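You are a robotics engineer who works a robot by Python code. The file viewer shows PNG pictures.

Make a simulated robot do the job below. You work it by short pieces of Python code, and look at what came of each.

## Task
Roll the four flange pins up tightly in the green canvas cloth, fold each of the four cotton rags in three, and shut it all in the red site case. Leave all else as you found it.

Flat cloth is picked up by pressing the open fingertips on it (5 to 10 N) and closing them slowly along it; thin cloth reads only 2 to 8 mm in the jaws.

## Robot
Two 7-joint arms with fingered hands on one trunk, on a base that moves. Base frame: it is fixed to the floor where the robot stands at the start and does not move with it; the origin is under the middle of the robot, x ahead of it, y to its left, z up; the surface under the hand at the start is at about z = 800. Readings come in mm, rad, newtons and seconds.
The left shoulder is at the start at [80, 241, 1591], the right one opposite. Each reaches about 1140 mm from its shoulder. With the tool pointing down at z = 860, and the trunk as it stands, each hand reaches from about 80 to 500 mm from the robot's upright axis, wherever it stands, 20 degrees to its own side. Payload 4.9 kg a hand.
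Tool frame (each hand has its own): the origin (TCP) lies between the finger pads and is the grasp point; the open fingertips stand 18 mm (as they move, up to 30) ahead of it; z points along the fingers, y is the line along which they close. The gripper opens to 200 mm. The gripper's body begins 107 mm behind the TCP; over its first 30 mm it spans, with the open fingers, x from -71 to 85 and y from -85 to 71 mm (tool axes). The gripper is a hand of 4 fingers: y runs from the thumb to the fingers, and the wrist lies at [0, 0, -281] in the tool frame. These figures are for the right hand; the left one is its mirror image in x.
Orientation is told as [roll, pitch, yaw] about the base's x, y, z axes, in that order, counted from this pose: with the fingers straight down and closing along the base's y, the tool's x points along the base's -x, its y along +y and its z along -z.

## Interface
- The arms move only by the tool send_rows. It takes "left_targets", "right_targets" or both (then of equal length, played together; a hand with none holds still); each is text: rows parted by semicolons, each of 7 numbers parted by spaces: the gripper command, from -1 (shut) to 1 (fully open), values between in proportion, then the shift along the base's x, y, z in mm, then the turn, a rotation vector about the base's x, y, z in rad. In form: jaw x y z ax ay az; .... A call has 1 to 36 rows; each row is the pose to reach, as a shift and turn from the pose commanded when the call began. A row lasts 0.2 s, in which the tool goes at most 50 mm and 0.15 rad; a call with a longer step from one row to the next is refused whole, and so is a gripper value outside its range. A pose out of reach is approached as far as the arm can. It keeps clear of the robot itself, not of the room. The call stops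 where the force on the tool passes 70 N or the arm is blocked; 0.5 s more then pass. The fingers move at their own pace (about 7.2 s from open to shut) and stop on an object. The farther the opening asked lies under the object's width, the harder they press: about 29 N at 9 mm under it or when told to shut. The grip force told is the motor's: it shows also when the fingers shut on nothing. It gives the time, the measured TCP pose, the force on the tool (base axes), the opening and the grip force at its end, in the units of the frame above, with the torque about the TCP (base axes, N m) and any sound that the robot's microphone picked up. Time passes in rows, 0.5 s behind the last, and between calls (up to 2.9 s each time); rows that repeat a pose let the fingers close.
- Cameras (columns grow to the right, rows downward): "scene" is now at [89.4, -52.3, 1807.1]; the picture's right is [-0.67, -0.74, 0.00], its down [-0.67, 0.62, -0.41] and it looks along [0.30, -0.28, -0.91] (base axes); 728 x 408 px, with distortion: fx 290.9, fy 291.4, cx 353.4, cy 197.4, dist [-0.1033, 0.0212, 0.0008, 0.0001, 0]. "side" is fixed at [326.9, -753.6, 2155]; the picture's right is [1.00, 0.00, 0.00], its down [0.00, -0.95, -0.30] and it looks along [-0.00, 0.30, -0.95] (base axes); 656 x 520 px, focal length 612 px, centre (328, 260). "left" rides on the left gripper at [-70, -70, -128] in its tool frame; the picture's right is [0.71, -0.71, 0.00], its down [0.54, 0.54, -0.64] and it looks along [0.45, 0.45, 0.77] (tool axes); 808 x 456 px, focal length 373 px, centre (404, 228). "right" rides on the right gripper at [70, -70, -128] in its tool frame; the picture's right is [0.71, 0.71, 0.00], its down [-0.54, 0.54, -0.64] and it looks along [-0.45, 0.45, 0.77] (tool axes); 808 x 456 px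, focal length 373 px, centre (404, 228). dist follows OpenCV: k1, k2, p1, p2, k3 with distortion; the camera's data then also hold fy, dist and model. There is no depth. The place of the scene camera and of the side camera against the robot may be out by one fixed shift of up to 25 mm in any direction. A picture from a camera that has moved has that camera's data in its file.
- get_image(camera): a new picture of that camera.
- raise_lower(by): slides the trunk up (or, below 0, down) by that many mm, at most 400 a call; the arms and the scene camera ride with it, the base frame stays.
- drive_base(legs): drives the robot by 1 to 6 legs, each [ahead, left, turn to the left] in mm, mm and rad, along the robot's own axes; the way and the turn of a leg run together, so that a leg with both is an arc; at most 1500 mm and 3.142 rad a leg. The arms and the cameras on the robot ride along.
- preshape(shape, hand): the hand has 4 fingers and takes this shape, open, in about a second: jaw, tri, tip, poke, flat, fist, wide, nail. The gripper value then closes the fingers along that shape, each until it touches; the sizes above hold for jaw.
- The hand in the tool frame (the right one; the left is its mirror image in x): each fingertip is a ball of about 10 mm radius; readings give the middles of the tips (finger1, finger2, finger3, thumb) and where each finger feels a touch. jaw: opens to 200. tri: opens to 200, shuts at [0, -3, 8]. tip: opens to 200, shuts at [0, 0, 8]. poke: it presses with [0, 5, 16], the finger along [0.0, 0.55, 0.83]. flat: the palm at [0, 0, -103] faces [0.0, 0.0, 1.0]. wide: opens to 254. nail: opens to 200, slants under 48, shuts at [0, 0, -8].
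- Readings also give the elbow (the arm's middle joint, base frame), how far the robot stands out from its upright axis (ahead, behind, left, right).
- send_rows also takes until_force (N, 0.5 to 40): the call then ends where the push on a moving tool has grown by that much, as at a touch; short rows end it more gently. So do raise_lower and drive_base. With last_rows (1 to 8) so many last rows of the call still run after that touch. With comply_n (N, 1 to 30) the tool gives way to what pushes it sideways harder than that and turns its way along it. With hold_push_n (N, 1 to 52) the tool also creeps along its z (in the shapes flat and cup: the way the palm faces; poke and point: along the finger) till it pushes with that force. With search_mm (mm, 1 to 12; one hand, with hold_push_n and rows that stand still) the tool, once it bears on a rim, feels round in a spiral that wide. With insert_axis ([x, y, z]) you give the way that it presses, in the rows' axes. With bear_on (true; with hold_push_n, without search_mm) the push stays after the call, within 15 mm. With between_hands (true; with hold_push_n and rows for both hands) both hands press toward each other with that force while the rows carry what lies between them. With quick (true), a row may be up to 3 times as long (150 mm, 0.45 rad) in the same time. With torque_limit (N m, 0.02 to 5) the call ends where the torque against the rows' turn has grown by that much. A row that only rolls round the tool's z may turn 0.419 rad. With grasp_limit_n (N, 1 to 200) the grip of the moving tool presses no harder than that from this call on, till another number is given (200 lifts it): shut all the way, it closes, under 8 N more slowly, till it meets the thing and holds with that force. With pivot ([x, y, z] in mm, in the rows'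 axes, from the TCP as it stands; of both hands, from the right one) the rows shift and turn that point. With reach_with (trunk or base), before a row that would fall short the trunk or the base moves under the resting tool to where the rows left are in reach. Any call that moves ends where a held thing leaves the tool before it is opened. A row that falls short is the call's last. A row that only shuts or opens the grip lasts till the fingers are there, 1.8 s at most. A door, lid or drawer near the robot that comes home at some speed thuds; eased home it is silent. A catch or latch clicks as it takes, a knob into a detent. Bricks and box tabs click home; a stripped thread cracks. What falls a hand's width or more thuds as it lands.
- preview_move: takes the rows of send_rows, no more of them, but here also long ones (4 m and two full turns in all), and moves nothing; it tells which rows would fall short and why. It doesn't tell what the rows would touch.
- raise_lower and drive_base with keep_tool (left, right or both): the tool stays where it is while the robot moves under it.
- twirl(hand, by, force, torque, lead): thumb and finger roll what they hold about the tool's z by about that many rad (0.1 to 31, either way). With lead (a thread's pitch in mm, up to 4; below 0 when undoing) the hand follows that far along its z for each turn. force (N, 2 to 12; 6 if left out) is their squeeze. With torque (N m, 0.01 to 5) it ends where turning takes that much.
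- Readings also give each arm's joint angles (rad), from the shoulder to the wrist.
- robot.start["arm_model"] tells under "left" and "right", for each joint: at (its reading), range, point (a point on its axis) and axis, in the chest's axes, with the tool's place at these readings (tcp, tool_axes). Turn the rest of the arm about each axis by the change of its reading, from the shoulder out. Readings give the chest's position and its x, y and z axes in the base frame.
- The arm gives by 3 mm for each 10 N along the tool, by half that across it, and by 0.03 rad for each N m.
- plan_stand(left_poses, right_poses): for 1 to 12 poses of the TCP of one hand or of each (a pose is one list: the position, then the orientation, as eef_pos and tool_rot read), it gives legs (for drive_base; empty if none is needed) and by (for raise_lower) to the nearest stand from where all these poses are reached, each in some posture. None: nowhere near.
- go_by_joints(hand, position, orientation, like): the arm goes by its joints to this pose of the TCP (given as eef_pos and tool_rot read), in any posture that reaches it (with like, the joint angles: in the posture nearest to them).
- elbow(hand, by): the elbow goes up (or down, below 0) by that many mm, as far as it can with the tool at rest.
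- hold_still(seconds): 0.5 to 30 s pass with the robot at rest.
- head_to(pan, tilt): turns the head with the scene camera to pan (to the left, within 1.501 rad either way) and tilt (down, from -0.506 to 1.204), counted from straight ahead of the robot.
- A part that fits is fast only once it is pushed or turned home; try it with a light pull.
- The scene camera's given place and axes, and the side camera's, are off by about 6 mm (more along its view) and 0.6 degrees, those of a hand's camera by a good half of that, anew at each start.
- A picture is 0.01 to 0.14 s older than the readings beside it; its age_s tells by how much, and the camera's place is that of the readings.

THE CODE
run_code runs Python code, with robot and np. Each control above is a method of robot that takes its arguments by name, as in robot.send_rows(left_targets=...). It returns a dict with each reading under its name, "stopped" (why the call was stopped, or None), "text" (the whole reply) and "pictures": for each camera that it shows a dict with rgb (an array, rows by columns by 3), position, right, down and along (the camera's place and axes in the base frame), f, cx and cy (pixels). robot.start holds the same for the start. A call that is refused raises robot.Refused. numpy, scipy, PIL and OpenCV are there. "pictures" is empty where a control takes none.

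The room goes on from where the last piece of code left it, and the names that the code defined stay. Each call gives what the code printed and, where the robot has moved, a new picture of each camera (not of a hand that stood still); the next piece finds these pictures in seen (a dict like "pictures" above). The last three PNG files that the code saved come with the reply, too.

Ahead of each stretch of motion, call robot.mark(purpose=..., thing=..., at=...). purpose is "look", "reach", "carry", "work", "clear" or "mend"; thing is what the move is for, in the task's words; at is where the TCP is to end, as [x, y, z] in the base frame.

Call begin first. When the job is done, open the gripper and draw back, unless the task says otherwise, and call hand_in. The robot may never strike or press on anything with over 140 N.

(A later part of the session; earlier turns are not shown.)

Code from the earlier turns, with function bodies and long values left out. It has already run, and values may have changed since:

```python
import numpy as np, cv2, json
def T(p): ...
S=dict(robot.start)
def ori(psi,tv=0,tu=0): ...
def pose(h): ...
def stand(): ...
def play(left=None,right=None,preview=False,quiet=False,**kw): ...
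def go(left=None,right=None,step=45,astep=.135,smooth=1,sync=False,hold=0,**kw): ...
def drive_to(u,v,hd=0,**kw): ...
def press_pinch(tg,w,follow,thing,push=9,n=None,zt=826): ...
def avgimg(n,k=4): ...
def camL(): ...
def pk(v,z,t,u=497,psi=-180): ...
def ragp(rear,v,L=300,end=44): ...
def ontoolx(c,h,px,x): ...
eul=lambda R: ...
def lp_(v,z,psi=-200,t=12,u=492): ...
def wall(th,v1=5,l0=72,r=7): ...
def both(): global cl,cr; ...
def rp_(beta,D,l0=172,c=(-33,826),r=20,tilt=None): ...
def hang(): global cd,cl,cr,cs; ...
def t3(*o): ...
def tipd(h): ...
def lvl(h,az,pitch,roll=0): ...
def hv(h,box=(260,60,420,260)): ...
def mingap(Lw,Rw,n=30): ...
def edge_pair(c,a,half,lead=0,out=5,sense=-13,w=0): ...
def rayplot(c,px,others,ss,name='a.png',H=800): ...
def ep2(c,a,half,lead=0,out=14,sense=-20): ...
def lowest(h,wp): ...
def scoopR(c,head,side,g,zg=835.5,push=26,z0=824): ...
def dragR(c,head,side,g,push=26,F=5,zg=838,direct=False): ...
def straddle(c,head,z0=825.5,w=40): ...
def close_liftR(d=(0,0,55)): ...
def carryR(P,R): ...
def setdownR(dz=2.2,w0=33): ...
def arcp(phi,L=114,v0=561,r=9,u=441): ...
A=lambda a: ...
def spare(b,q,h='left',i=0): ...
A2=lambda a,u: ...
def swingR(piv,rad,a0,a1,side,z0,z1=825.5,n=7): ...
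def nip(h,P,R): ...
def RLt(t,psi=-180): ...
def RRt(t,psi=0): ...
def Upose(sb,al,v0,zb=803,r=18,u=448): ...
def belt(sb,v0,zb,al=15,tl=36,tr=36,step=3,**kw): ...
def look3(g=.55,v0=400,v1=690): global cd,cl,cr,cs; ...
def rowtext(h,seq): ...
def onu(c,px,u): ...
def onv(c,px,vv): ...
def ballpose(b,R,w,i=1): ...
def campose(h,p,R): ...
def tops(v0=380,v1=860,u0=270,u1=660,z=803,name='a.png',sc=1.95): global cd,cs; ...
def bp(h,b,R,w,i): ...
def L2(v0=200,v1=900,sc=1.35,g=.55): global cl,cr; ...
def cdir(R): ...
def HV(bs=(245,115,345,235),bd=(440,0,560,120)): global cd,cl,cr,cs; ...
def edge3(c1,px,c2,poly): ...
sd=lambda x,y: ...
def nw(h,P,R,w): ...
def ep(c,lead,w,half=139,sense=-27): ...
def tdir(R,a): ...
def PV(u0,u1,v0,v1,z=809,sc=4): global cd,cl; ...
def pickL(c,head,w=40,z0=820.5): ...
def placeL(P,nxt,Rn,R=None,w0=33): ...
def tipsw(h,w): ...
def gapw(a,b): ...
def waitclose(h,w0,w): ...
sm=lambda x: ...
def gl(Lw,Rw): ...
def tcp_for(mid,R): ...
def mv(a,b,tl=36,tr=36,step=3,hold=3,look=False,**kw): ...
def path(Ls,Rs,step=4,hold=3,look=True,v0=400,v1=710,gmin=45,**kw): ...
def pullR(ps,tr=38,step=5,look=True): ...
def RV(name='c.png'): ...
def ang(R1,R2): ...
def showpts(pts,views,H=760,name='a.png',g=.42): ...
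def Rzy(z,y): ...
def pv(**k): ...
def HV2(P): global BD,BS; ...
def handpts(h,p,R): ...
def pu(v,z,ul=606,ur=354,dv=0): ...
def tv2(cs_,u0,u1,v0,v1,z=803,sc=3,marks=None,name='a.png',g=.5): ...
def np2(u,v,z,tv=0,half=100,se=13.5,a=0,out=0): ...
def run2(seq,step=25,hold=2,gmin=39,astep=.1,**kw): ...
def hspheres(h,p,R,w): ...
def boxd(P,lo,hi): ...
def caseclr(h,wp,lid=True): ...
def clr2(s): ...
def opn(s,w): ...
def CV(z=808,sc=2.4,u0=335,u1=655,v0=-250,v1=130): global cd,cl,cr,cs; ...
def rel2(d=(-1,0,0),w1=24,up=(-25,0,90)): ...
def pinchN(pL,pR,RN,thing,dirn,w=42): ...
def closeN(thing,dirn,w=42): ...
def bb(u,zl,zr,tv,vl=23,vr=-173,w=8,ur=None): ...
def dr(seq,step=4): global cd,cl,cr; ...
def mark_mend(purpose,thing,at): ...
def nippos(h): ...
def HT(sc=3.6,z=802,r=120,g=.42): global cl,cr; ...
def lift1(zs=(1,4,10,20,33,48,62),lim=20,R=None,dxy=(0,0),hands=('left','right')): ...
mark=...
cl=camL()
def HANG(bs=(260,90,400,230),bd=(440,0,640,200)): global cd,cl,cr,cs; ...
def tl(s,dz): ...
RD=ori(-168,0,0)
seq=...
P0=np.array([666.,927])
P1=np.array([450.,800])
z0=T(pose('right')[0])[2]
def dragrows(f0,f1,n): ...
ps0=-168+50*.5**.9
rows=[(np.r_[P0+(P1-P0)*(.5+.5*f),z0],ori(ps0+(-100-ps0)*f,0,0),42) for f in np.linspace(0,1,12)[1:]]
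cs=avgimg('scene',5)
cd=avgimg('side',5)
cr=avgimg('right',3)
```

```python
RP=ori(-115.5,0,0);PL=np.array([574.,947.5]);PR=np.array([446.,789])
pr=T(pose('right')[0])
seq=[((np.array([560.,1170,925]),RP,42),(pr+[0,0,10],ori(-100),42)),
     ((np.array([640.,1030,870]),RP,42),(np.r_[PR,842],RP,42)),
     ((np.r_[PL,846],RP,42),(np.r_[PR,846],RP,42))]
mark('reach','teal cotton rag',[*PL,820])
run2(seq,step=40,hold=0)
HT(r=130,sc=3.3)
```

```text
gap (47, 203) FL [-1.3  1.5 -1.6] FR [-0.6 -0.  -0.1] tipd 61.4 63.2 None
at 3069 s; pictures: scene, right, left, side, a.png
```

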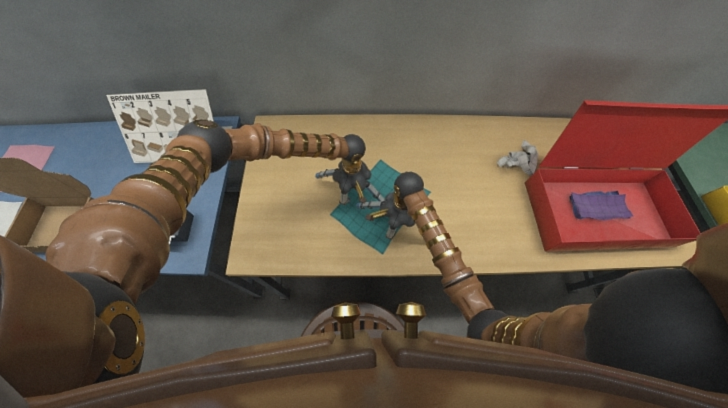

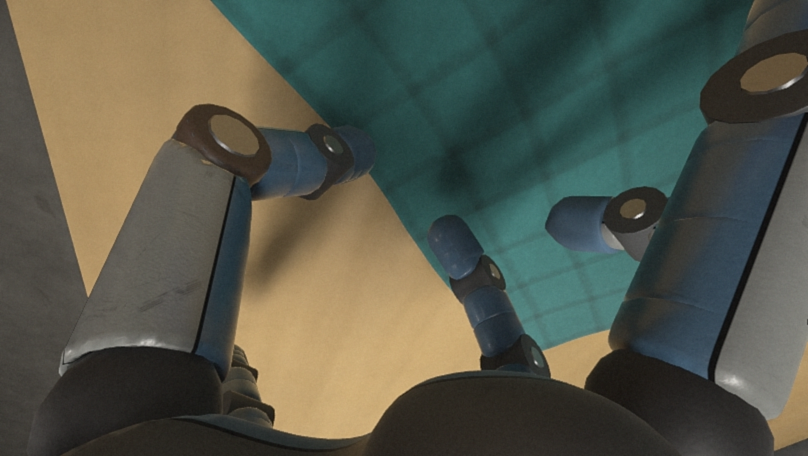

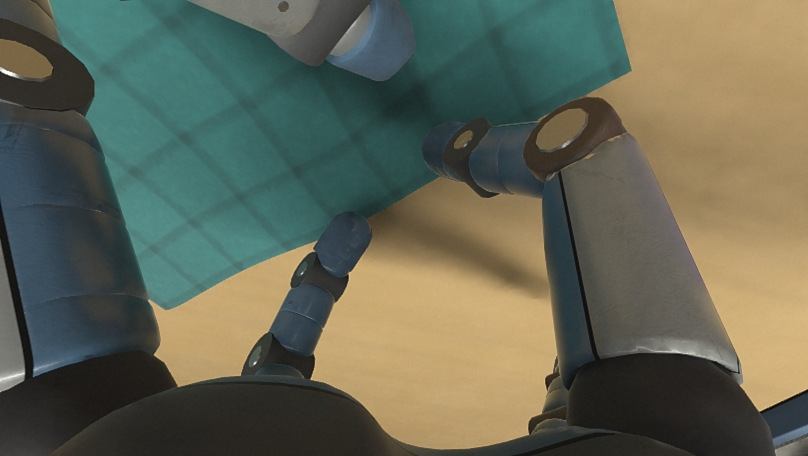

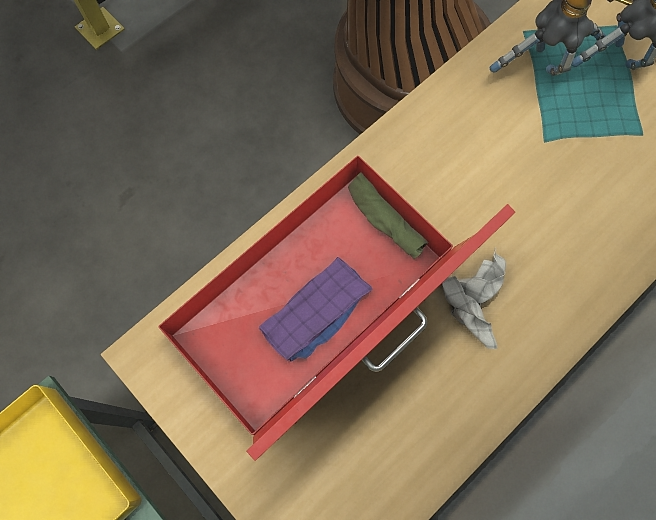

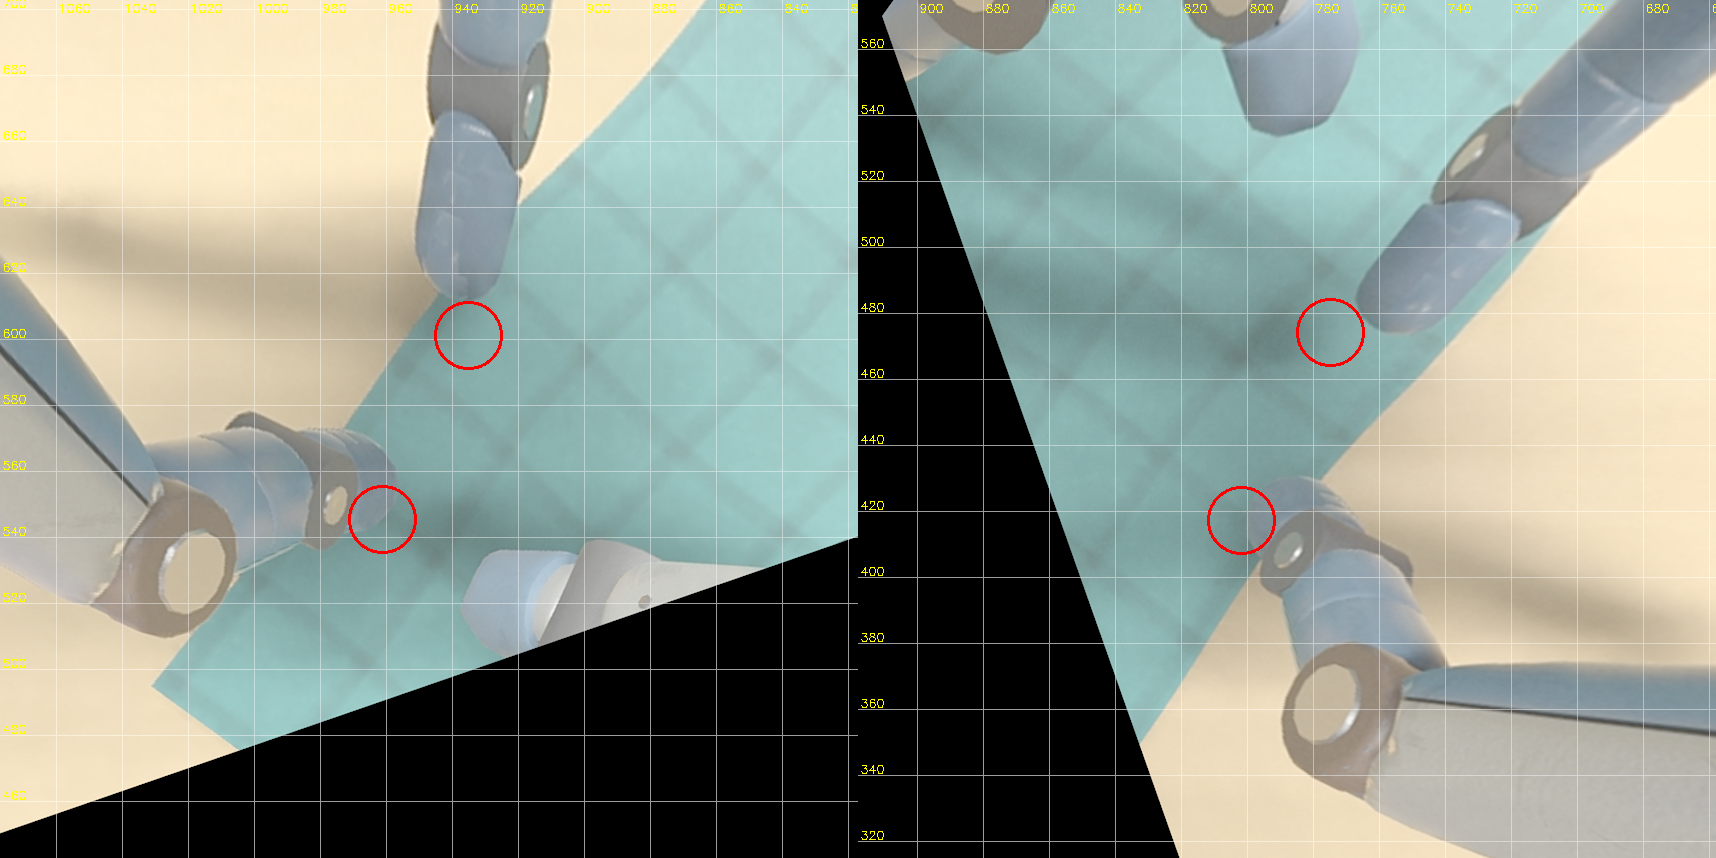

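```python
def pinch_lift(tg,thing,RP,w=42,push=11,zt=826,lift=True,follow=0):
    press_pinch(tg,w,follow,thing,push=push,zt=zt)
    hs=tuple(tg);print('tipd',[tipd(h) for h in hs])
    if any(tipd(h)>=24 for h in hs):
        a={}
        for h in hs:
            p,R=pose(h);p=T(p);a[h]=[(p+[0,0,z],tg[h][1],0) for z in (0,0.5,1.5,2.5,3)]
        play(**a,grasp_limit_n=16,quiet=True);print('tipd',[tipd(h) for h in hs])
    ok=all(17.4<tipd(h)<26 for h in hs)
    if ok and lift:
        mark('carry',thing,[*tg[hs[0]][0],881]);lift1(R=RP,hands=hs)
    return ok
RP=ori(-114.5,0,0);PL=np.array([567.2,950]);PR=np.array([444.,790.5])
g_=mingap([(np.r_[PL,819.],RP,42)],[(np.r_[PR,819.],RP,42)]);print(min(g_));assert min(g_)[0]>=39
print(pinch_lift({'left':(PL,RP,(1,0)),'right':(PR,RP,(1,0))},'teal cotton rag',RP))
L2(620,1060,sc=2.1,g=.5)
```

```text
(46, 201)
{'left': (np.float64(818.9), np.float64(12.5)), 'right': (np.float64(815.8), np.float64(4.0))}
  > left_mean force: [-1.09, 2.98, 10.48]
  > left_touch: [-, [-0.9, -3.1, 17.0], -, -]
  > right_mean force: [-0.59, 1.55, 10.81]
  > left joints allow a turn about the tool's z of: [3.665, -2.618]
  > right joints allow a turn about the tool's z of: [2.269, -4.014]
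left T [567.3 949.3 817.5] psi,tv,tu [-114.3    0.2    0.2] F [-2.9  1.3 11. ] w 13.7 g 6.9 q [0.27, 0.99, -2.01, 1.15, 1.13, -0.99, 0.71]
right T [444.2 791.9 818.6] psi,tv,tu [-114.6   -0.1   -0.2] F [-1.5  0.7 10.8] w 5.5 g 6.9 q [-1.35, -0.13, 0.98, 1.61, 0.11, -1.54, 0.8]
t 3076.2 stand [ -47.6  935.     0.3 1601.2]
left [[-116.1, -0.9, 6.1], [0.5, -4.0, 5.5], [114.1, -0.3, 5.9], [-0.1, -22.9, 5.3]]
right [[115.9, 0.1, 6.2], [-1.1, 10.4, 7.0], [-114.9, -0.3, 5.8], [0.8, -9.4, 6.9]]
tipd [18.9, 19.9]
tipd [18.3, 20.4]
True
[[563.948986746765, 952.2222186636951, 869.2935357890115], [547.0530574690242, 959.2685569284794, 869.0554372803587]] [[453.4136774964196, 785.1858286054546, 868.9241453874921], [435.41364489544713, 794.6420352049566, 870.2802365022268]] [ 0.7  1.  -1.1] [-1.1 -0.2 -1.2]
at 3086 s; pictures: scene, right, left, side, a.png, b.png
```

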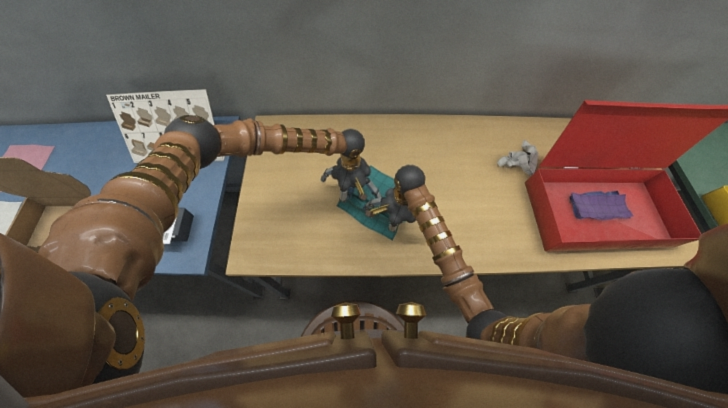

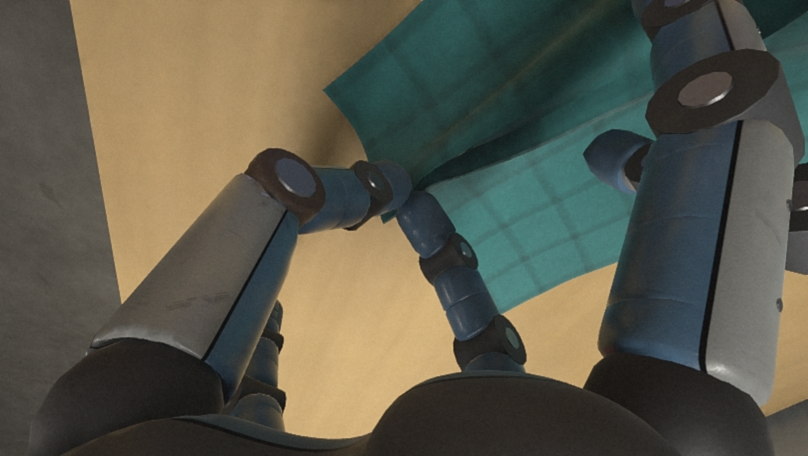

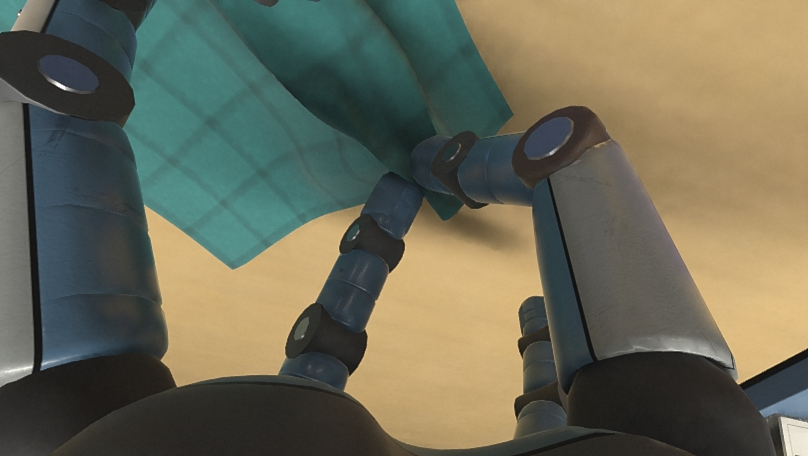

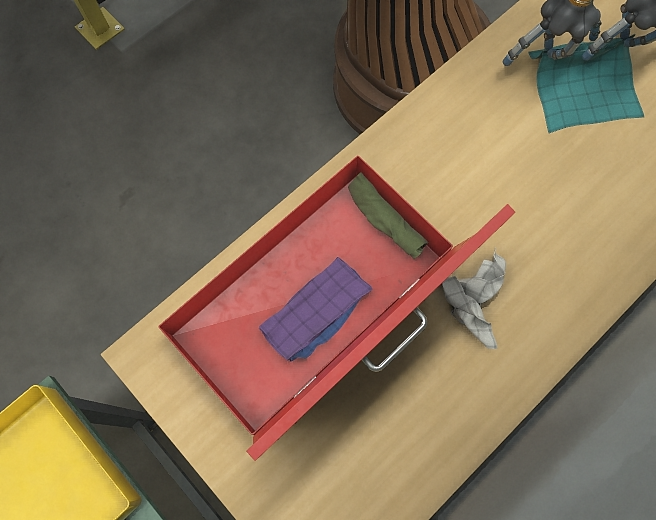

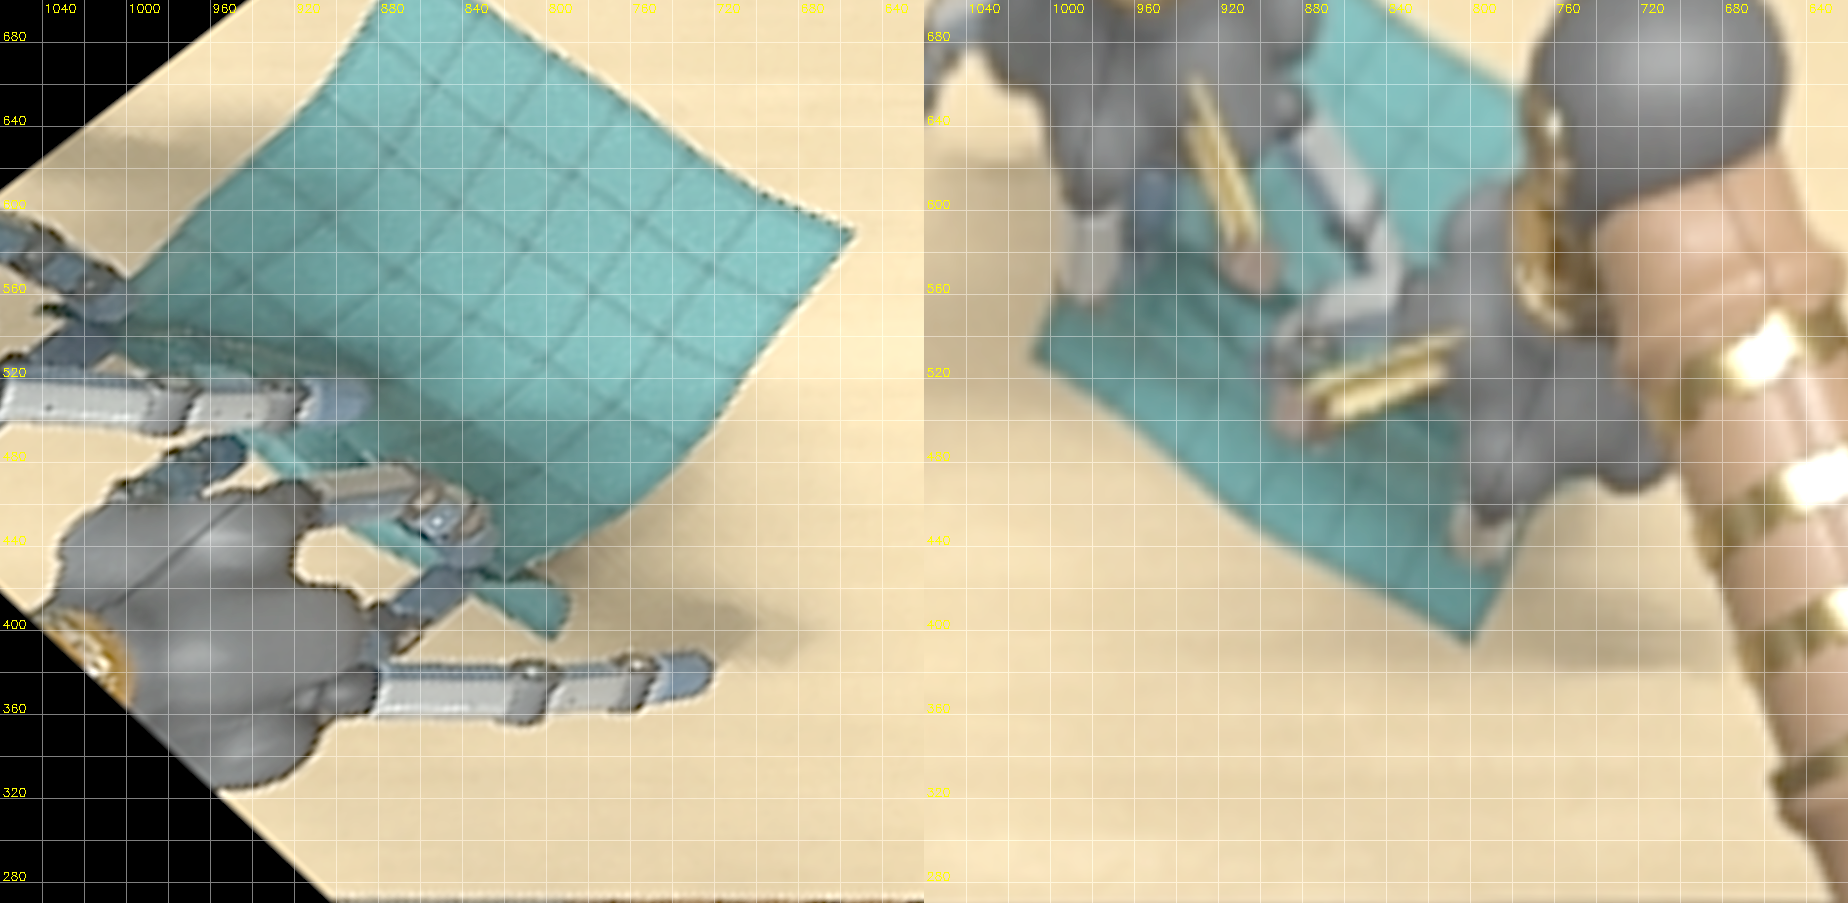

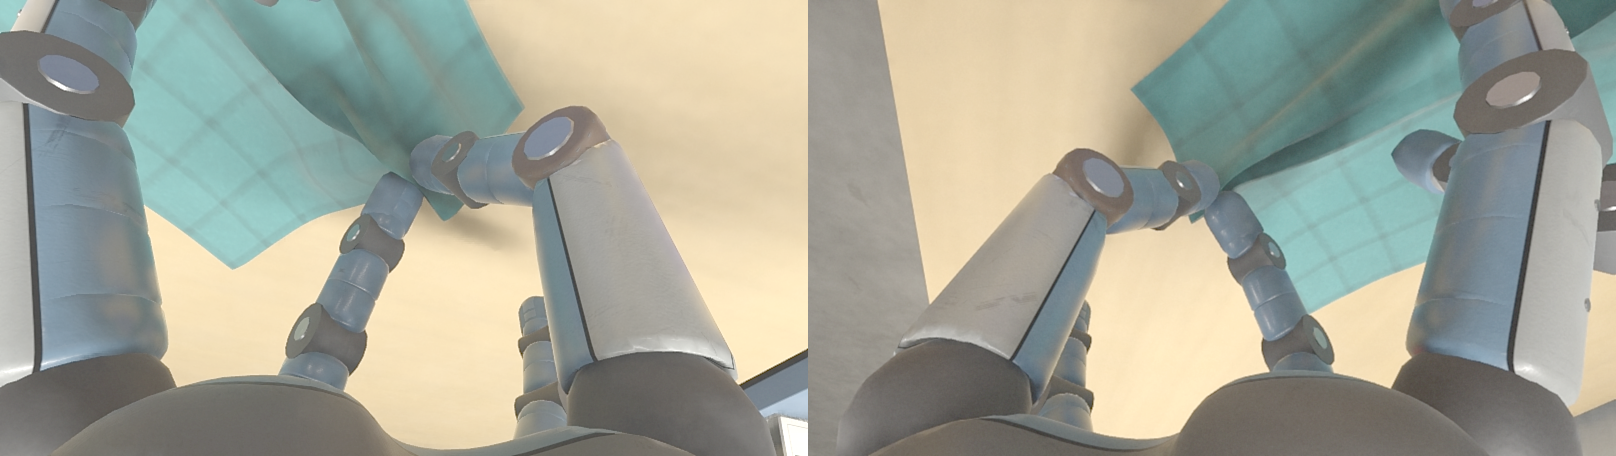

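```python
nl,nr=nippos('left'),nippos('right');c=(nl+nr)/2;d=nl-nr;a0=np.degrees(np.arctan2(-d[0],d[1]));hf=np.linalg.norm(d)/2;print(c,a0,hf)
seq=[np2(c[0]+8,c[1]-6,950,-2,hf,a=a0+2),np2(505,900,1050,-8,hf+.5,a=-22),np2(490,965,1160,-15,hf+1,a=0)]
mark('carry','teal cotton rag',[490,1065,1160])
run2(seq,step=34,hold=0,astep=.11)
print(tipd('left'),tipd('right'))
mark('carry','teal cotton rag',[490,15,1160])
drive_to(-55,-115,0)
print(stand(),nippos('left'),nippos('right'),tipd('left'),tipd('right'))
HANG(bs=(260,90,400,230),bd=(190,170,390,370))
```

```text
[500.  872.8 869.4] -33.81738381192585 99.80062180209123
gap (46, 199) FL [-1.5  1.7 -1.7] FR [-0.1  1.5 -1.2] tipd 19.5 20.4 None
19.5 20.4
left T [ 487.1  -19.4 1168.9] psi,tv,tu [-77.7 -15.3  -0.3] F [-1.7  1.2 -1.6] w 12.8 g 20.5 q [0.85, 1.34, -1.87, 2.28, 0.93, -1.48, 1.73]
right T [ 471.  -222.7 1166.2] psi,tv,tu [-77.1 -14.8  -0.1] F [-0.2  0.6 -0.7] w 5.2 g 20.0 q [-1.56, 0.45, 1.35, 2.25, -0.53, -2.01, -0.37]
t 3097.8 stand [ -64.3 -145.6   -0.6 1600.5]
(np.float64(-64.32943178263851), np.float64(-145.63517503173074), np.float64(-0.5836096573190825), 1600.5) [ 475.9  -23.4 1159.7] [ 472.2 -223.4 1158.9] 19.5 18.9
at 3105 s; pictures: scene, right, left, side, b.png, a.png
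```

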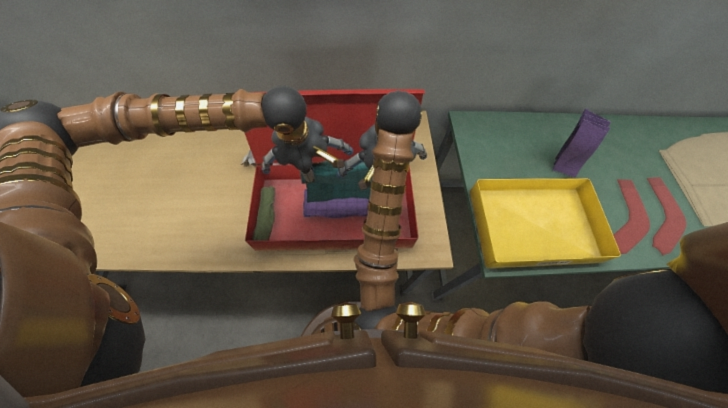

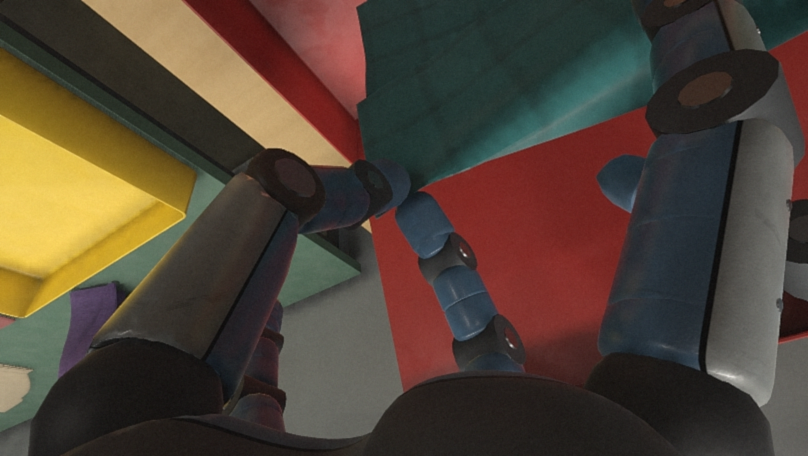

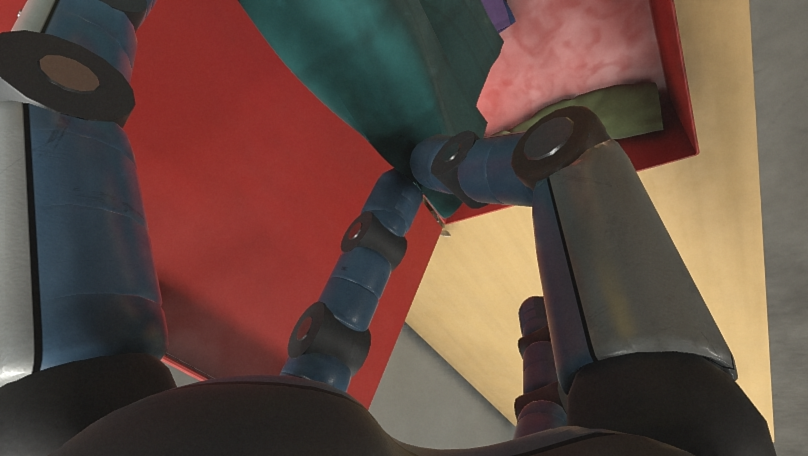

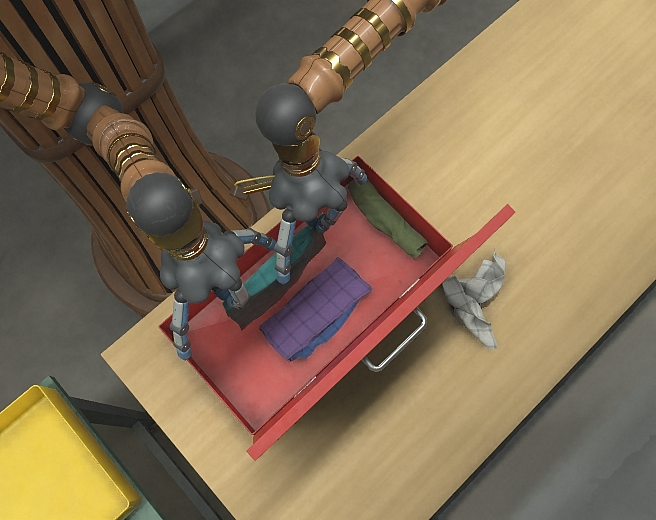

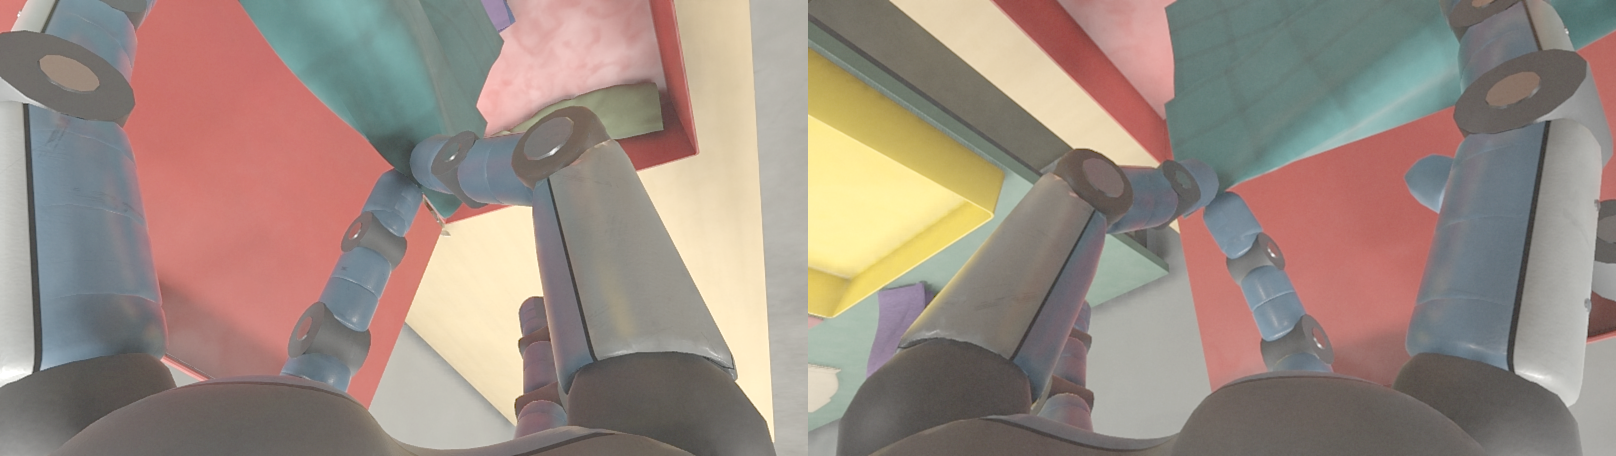

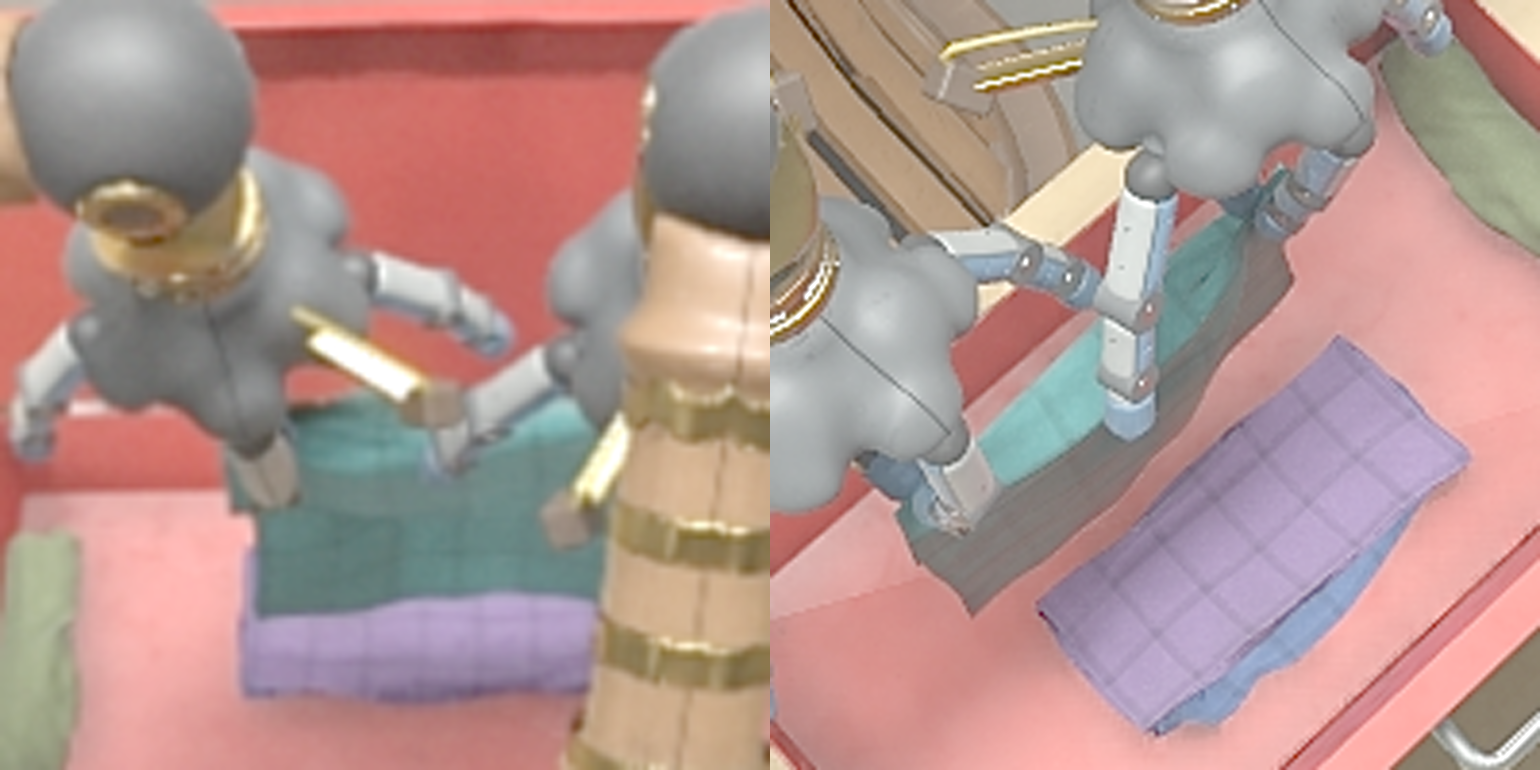

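```python
t3((cs,(307.3,202.2)),(cl,(503,41)),(cd,(325.8,242.7)))
t3((cr,(357,8)),(cd,(242.7,329)))
vc=-84;hf=100
seqA=[np2(*x[:1],vc,*x[1:],hf) for x in [(474,1062,-5),(465,1014,3),(434,974,16),(406,942,28),(385,919,35)]]
seqB=[np2(*x[:1],vc,*x[1:],hf) for x in [(402,896,31),(423,867,26),(439,840,22)]]
print([clr2(s) for s in seqA+seqB])
Lw=[s[0] for s in seqA+seqB];Rw=[s[1] for s in seqA+seqB];print(min(mingap(Lw,Rw)),pv(left=Lw,right=Rw,sync=True),stand())
```

```text
[459.  10. 955.] [3.0, 3.3, 3.9]
[ 475. -232.  937.] [1.2, 1.2]
[{'lid': 114, 'skirt': 120, 'right': 153}, {'right': 104, 'lid': 105, 'left': 122}, {'right': 64, 'front': 85, 'left': 94}, {'right': 39, 'front': 48, 'skirt': 73}, {'front': 21, 'right': 35, 'lid': 69}, {'front': 21, 'right': 35, 'roll': 49}, {'roll': 22, 'front': 34, 'floor': 34}, {'roll': 7, 'floor': 10, 'front': 34}]
(56, 200) OK (np.float64(-64.32943178263851), np.float64(-145.63517503173074), np.float64(-0.5836096573190825), 1600.5)
at 3109 s; pictures: scene, side
```

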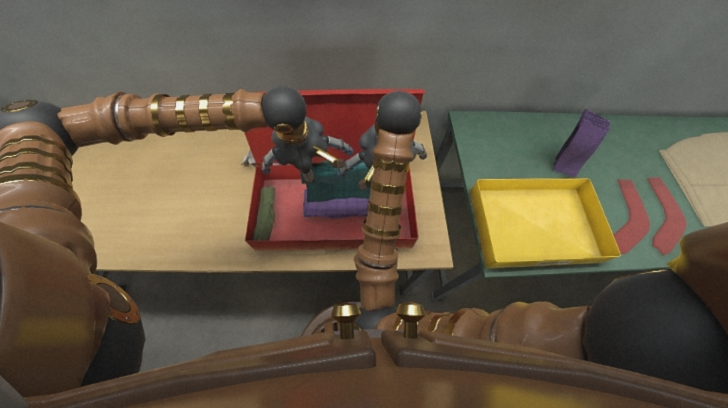

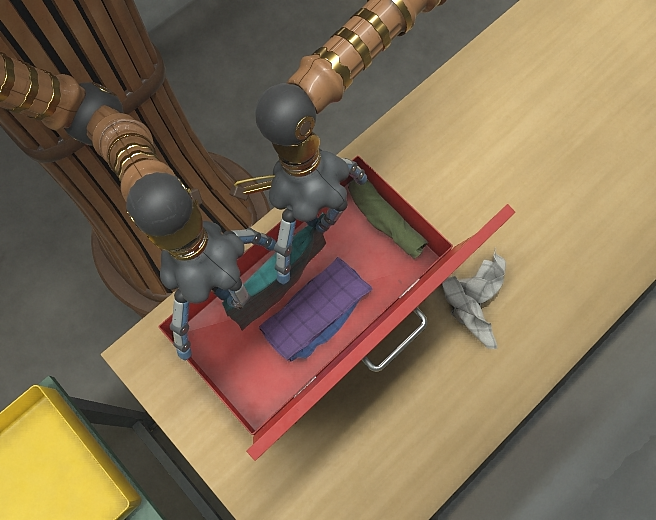

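```python
vc=-86
seqA=[tl(np2(x[0],vc,x[1],x[2],hf),x[3]) for x in [(474,1066,-5,8),(466,1017,3,8),(434,976,16,7),(406,944,28,6),(385,920,35,5)]]
print([clr2(s) for s in seqA])
mark('work','teal cotton rag',[395,15,925])
run2(seqA,step=20,hold=1)
CV(z=808)
```

```text
[{'lid': 113, 'skirt': 120, 'left': 158}, {'lid': 103, 'right': 114, 'left': 119}, {'right': 70, 'front': 86, 'left': 93}, {'right': 41, 'front': 47, 'skirt': 74}, {'front': 19, 'right': 33, 'roll': 69}]
gap (52, 200) FL [-0.   2.3 -0.9] FR [-0.1  0.1 -0.3] tipd 17.8 19.3 None
at 3123 s; pictures: scene, right, left, side, a.png, b.png
```

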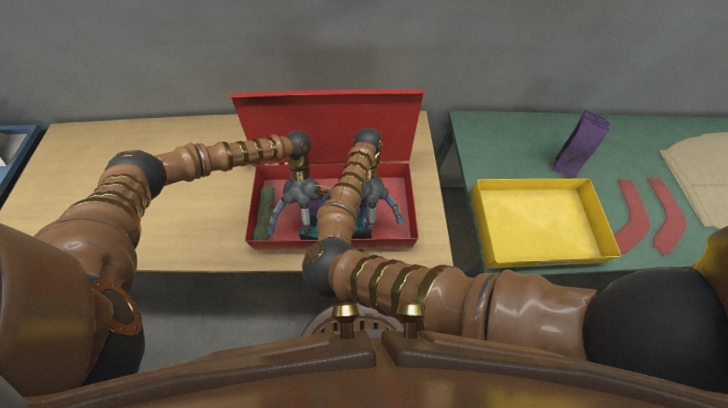

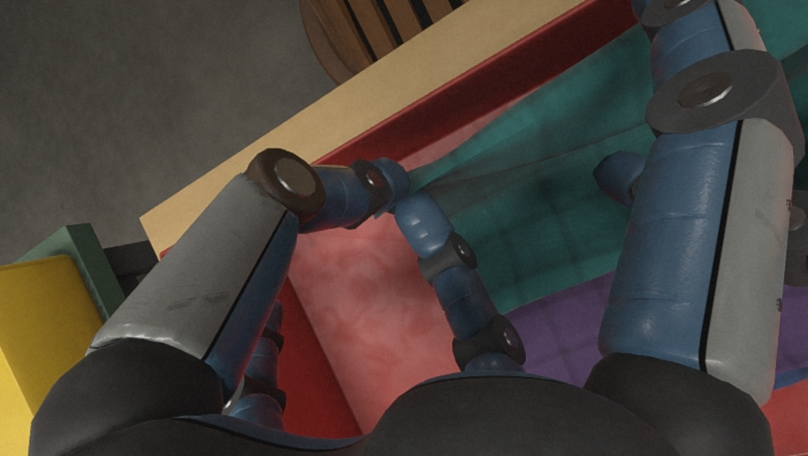

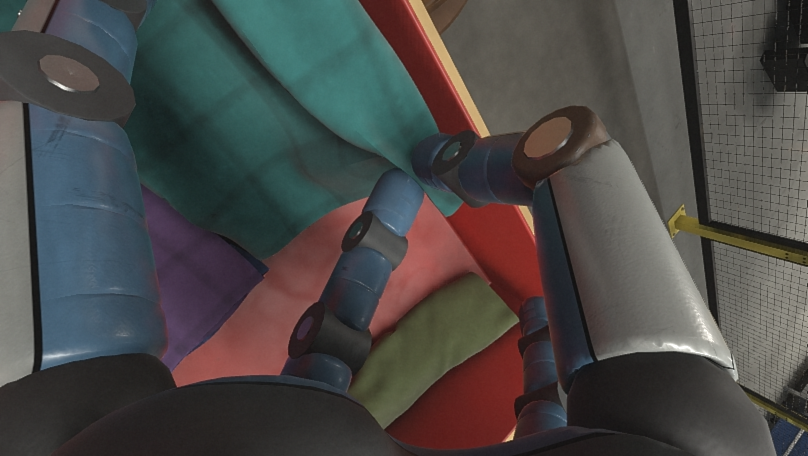

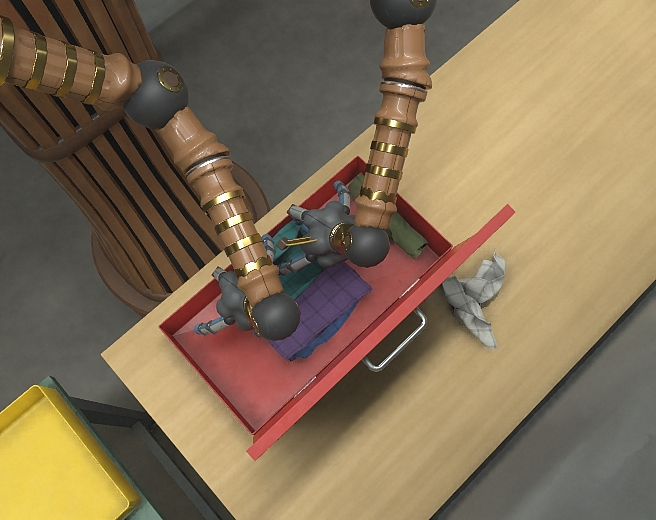

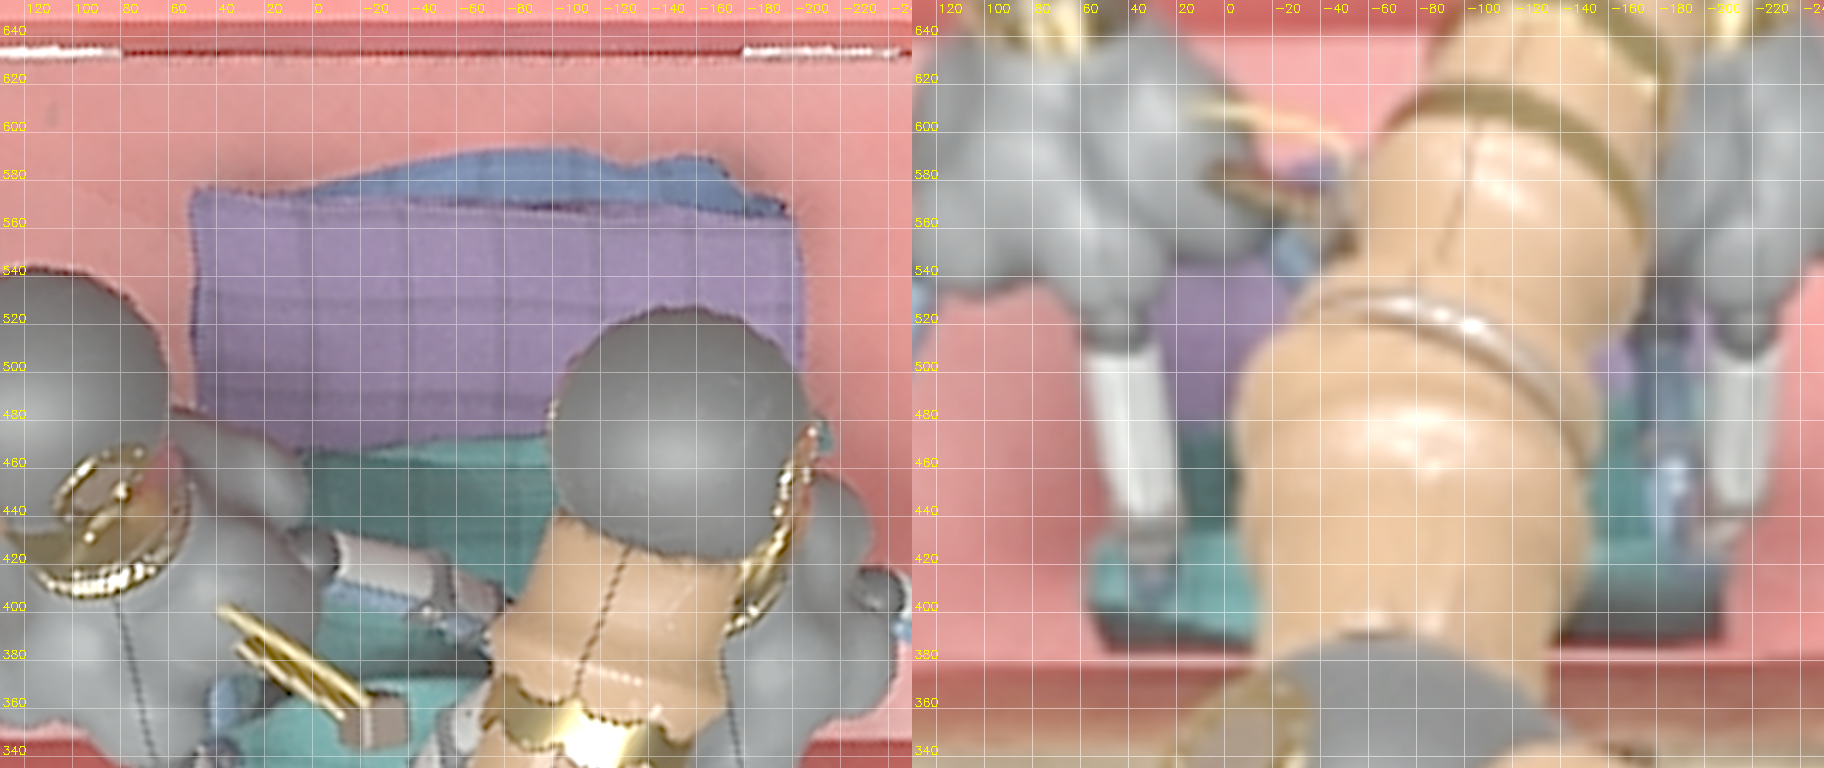

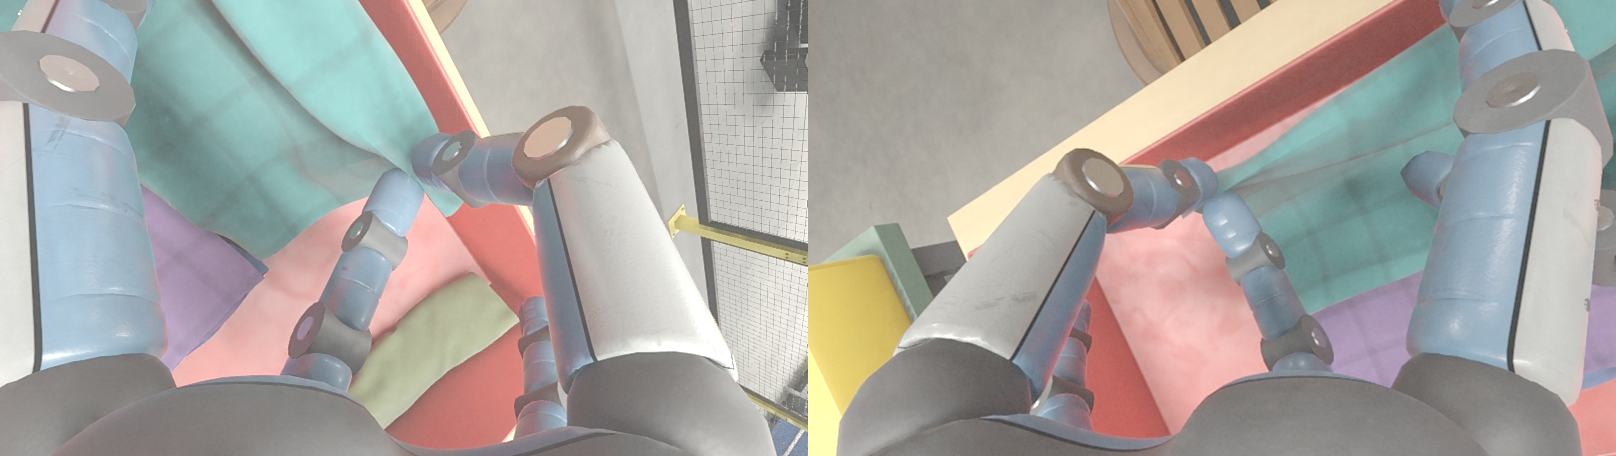

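```python
seqB=[tl(np2(x[0],vc,x[1],x[2],hf,a=x[4]),x[3]) for x in [(403,898,31,4,1),(426,869,26,2,2),(443,842,22,0,3)]]
print([clr2(s) for s in seqB])
mark('work','teal cotton rag',[450,15,848])
run2(seqB,step=16,hold=1)
CV(z=812)
```

```text
[{'front': 22, 'right': 34, 'roll': 49}, {'roll': 24, 'right': 35, 'floor': 35}, {'roll': 11, 'floor': 12, 'right': 35}]
gap (56, 201) FL [-0.3  1.3 -1.1] FR [-1.7 -0.6 -0.4] tipd 17.8 19.9 None
at 3133 s; pictures: scene, right, left, side, a.png, b.png
```

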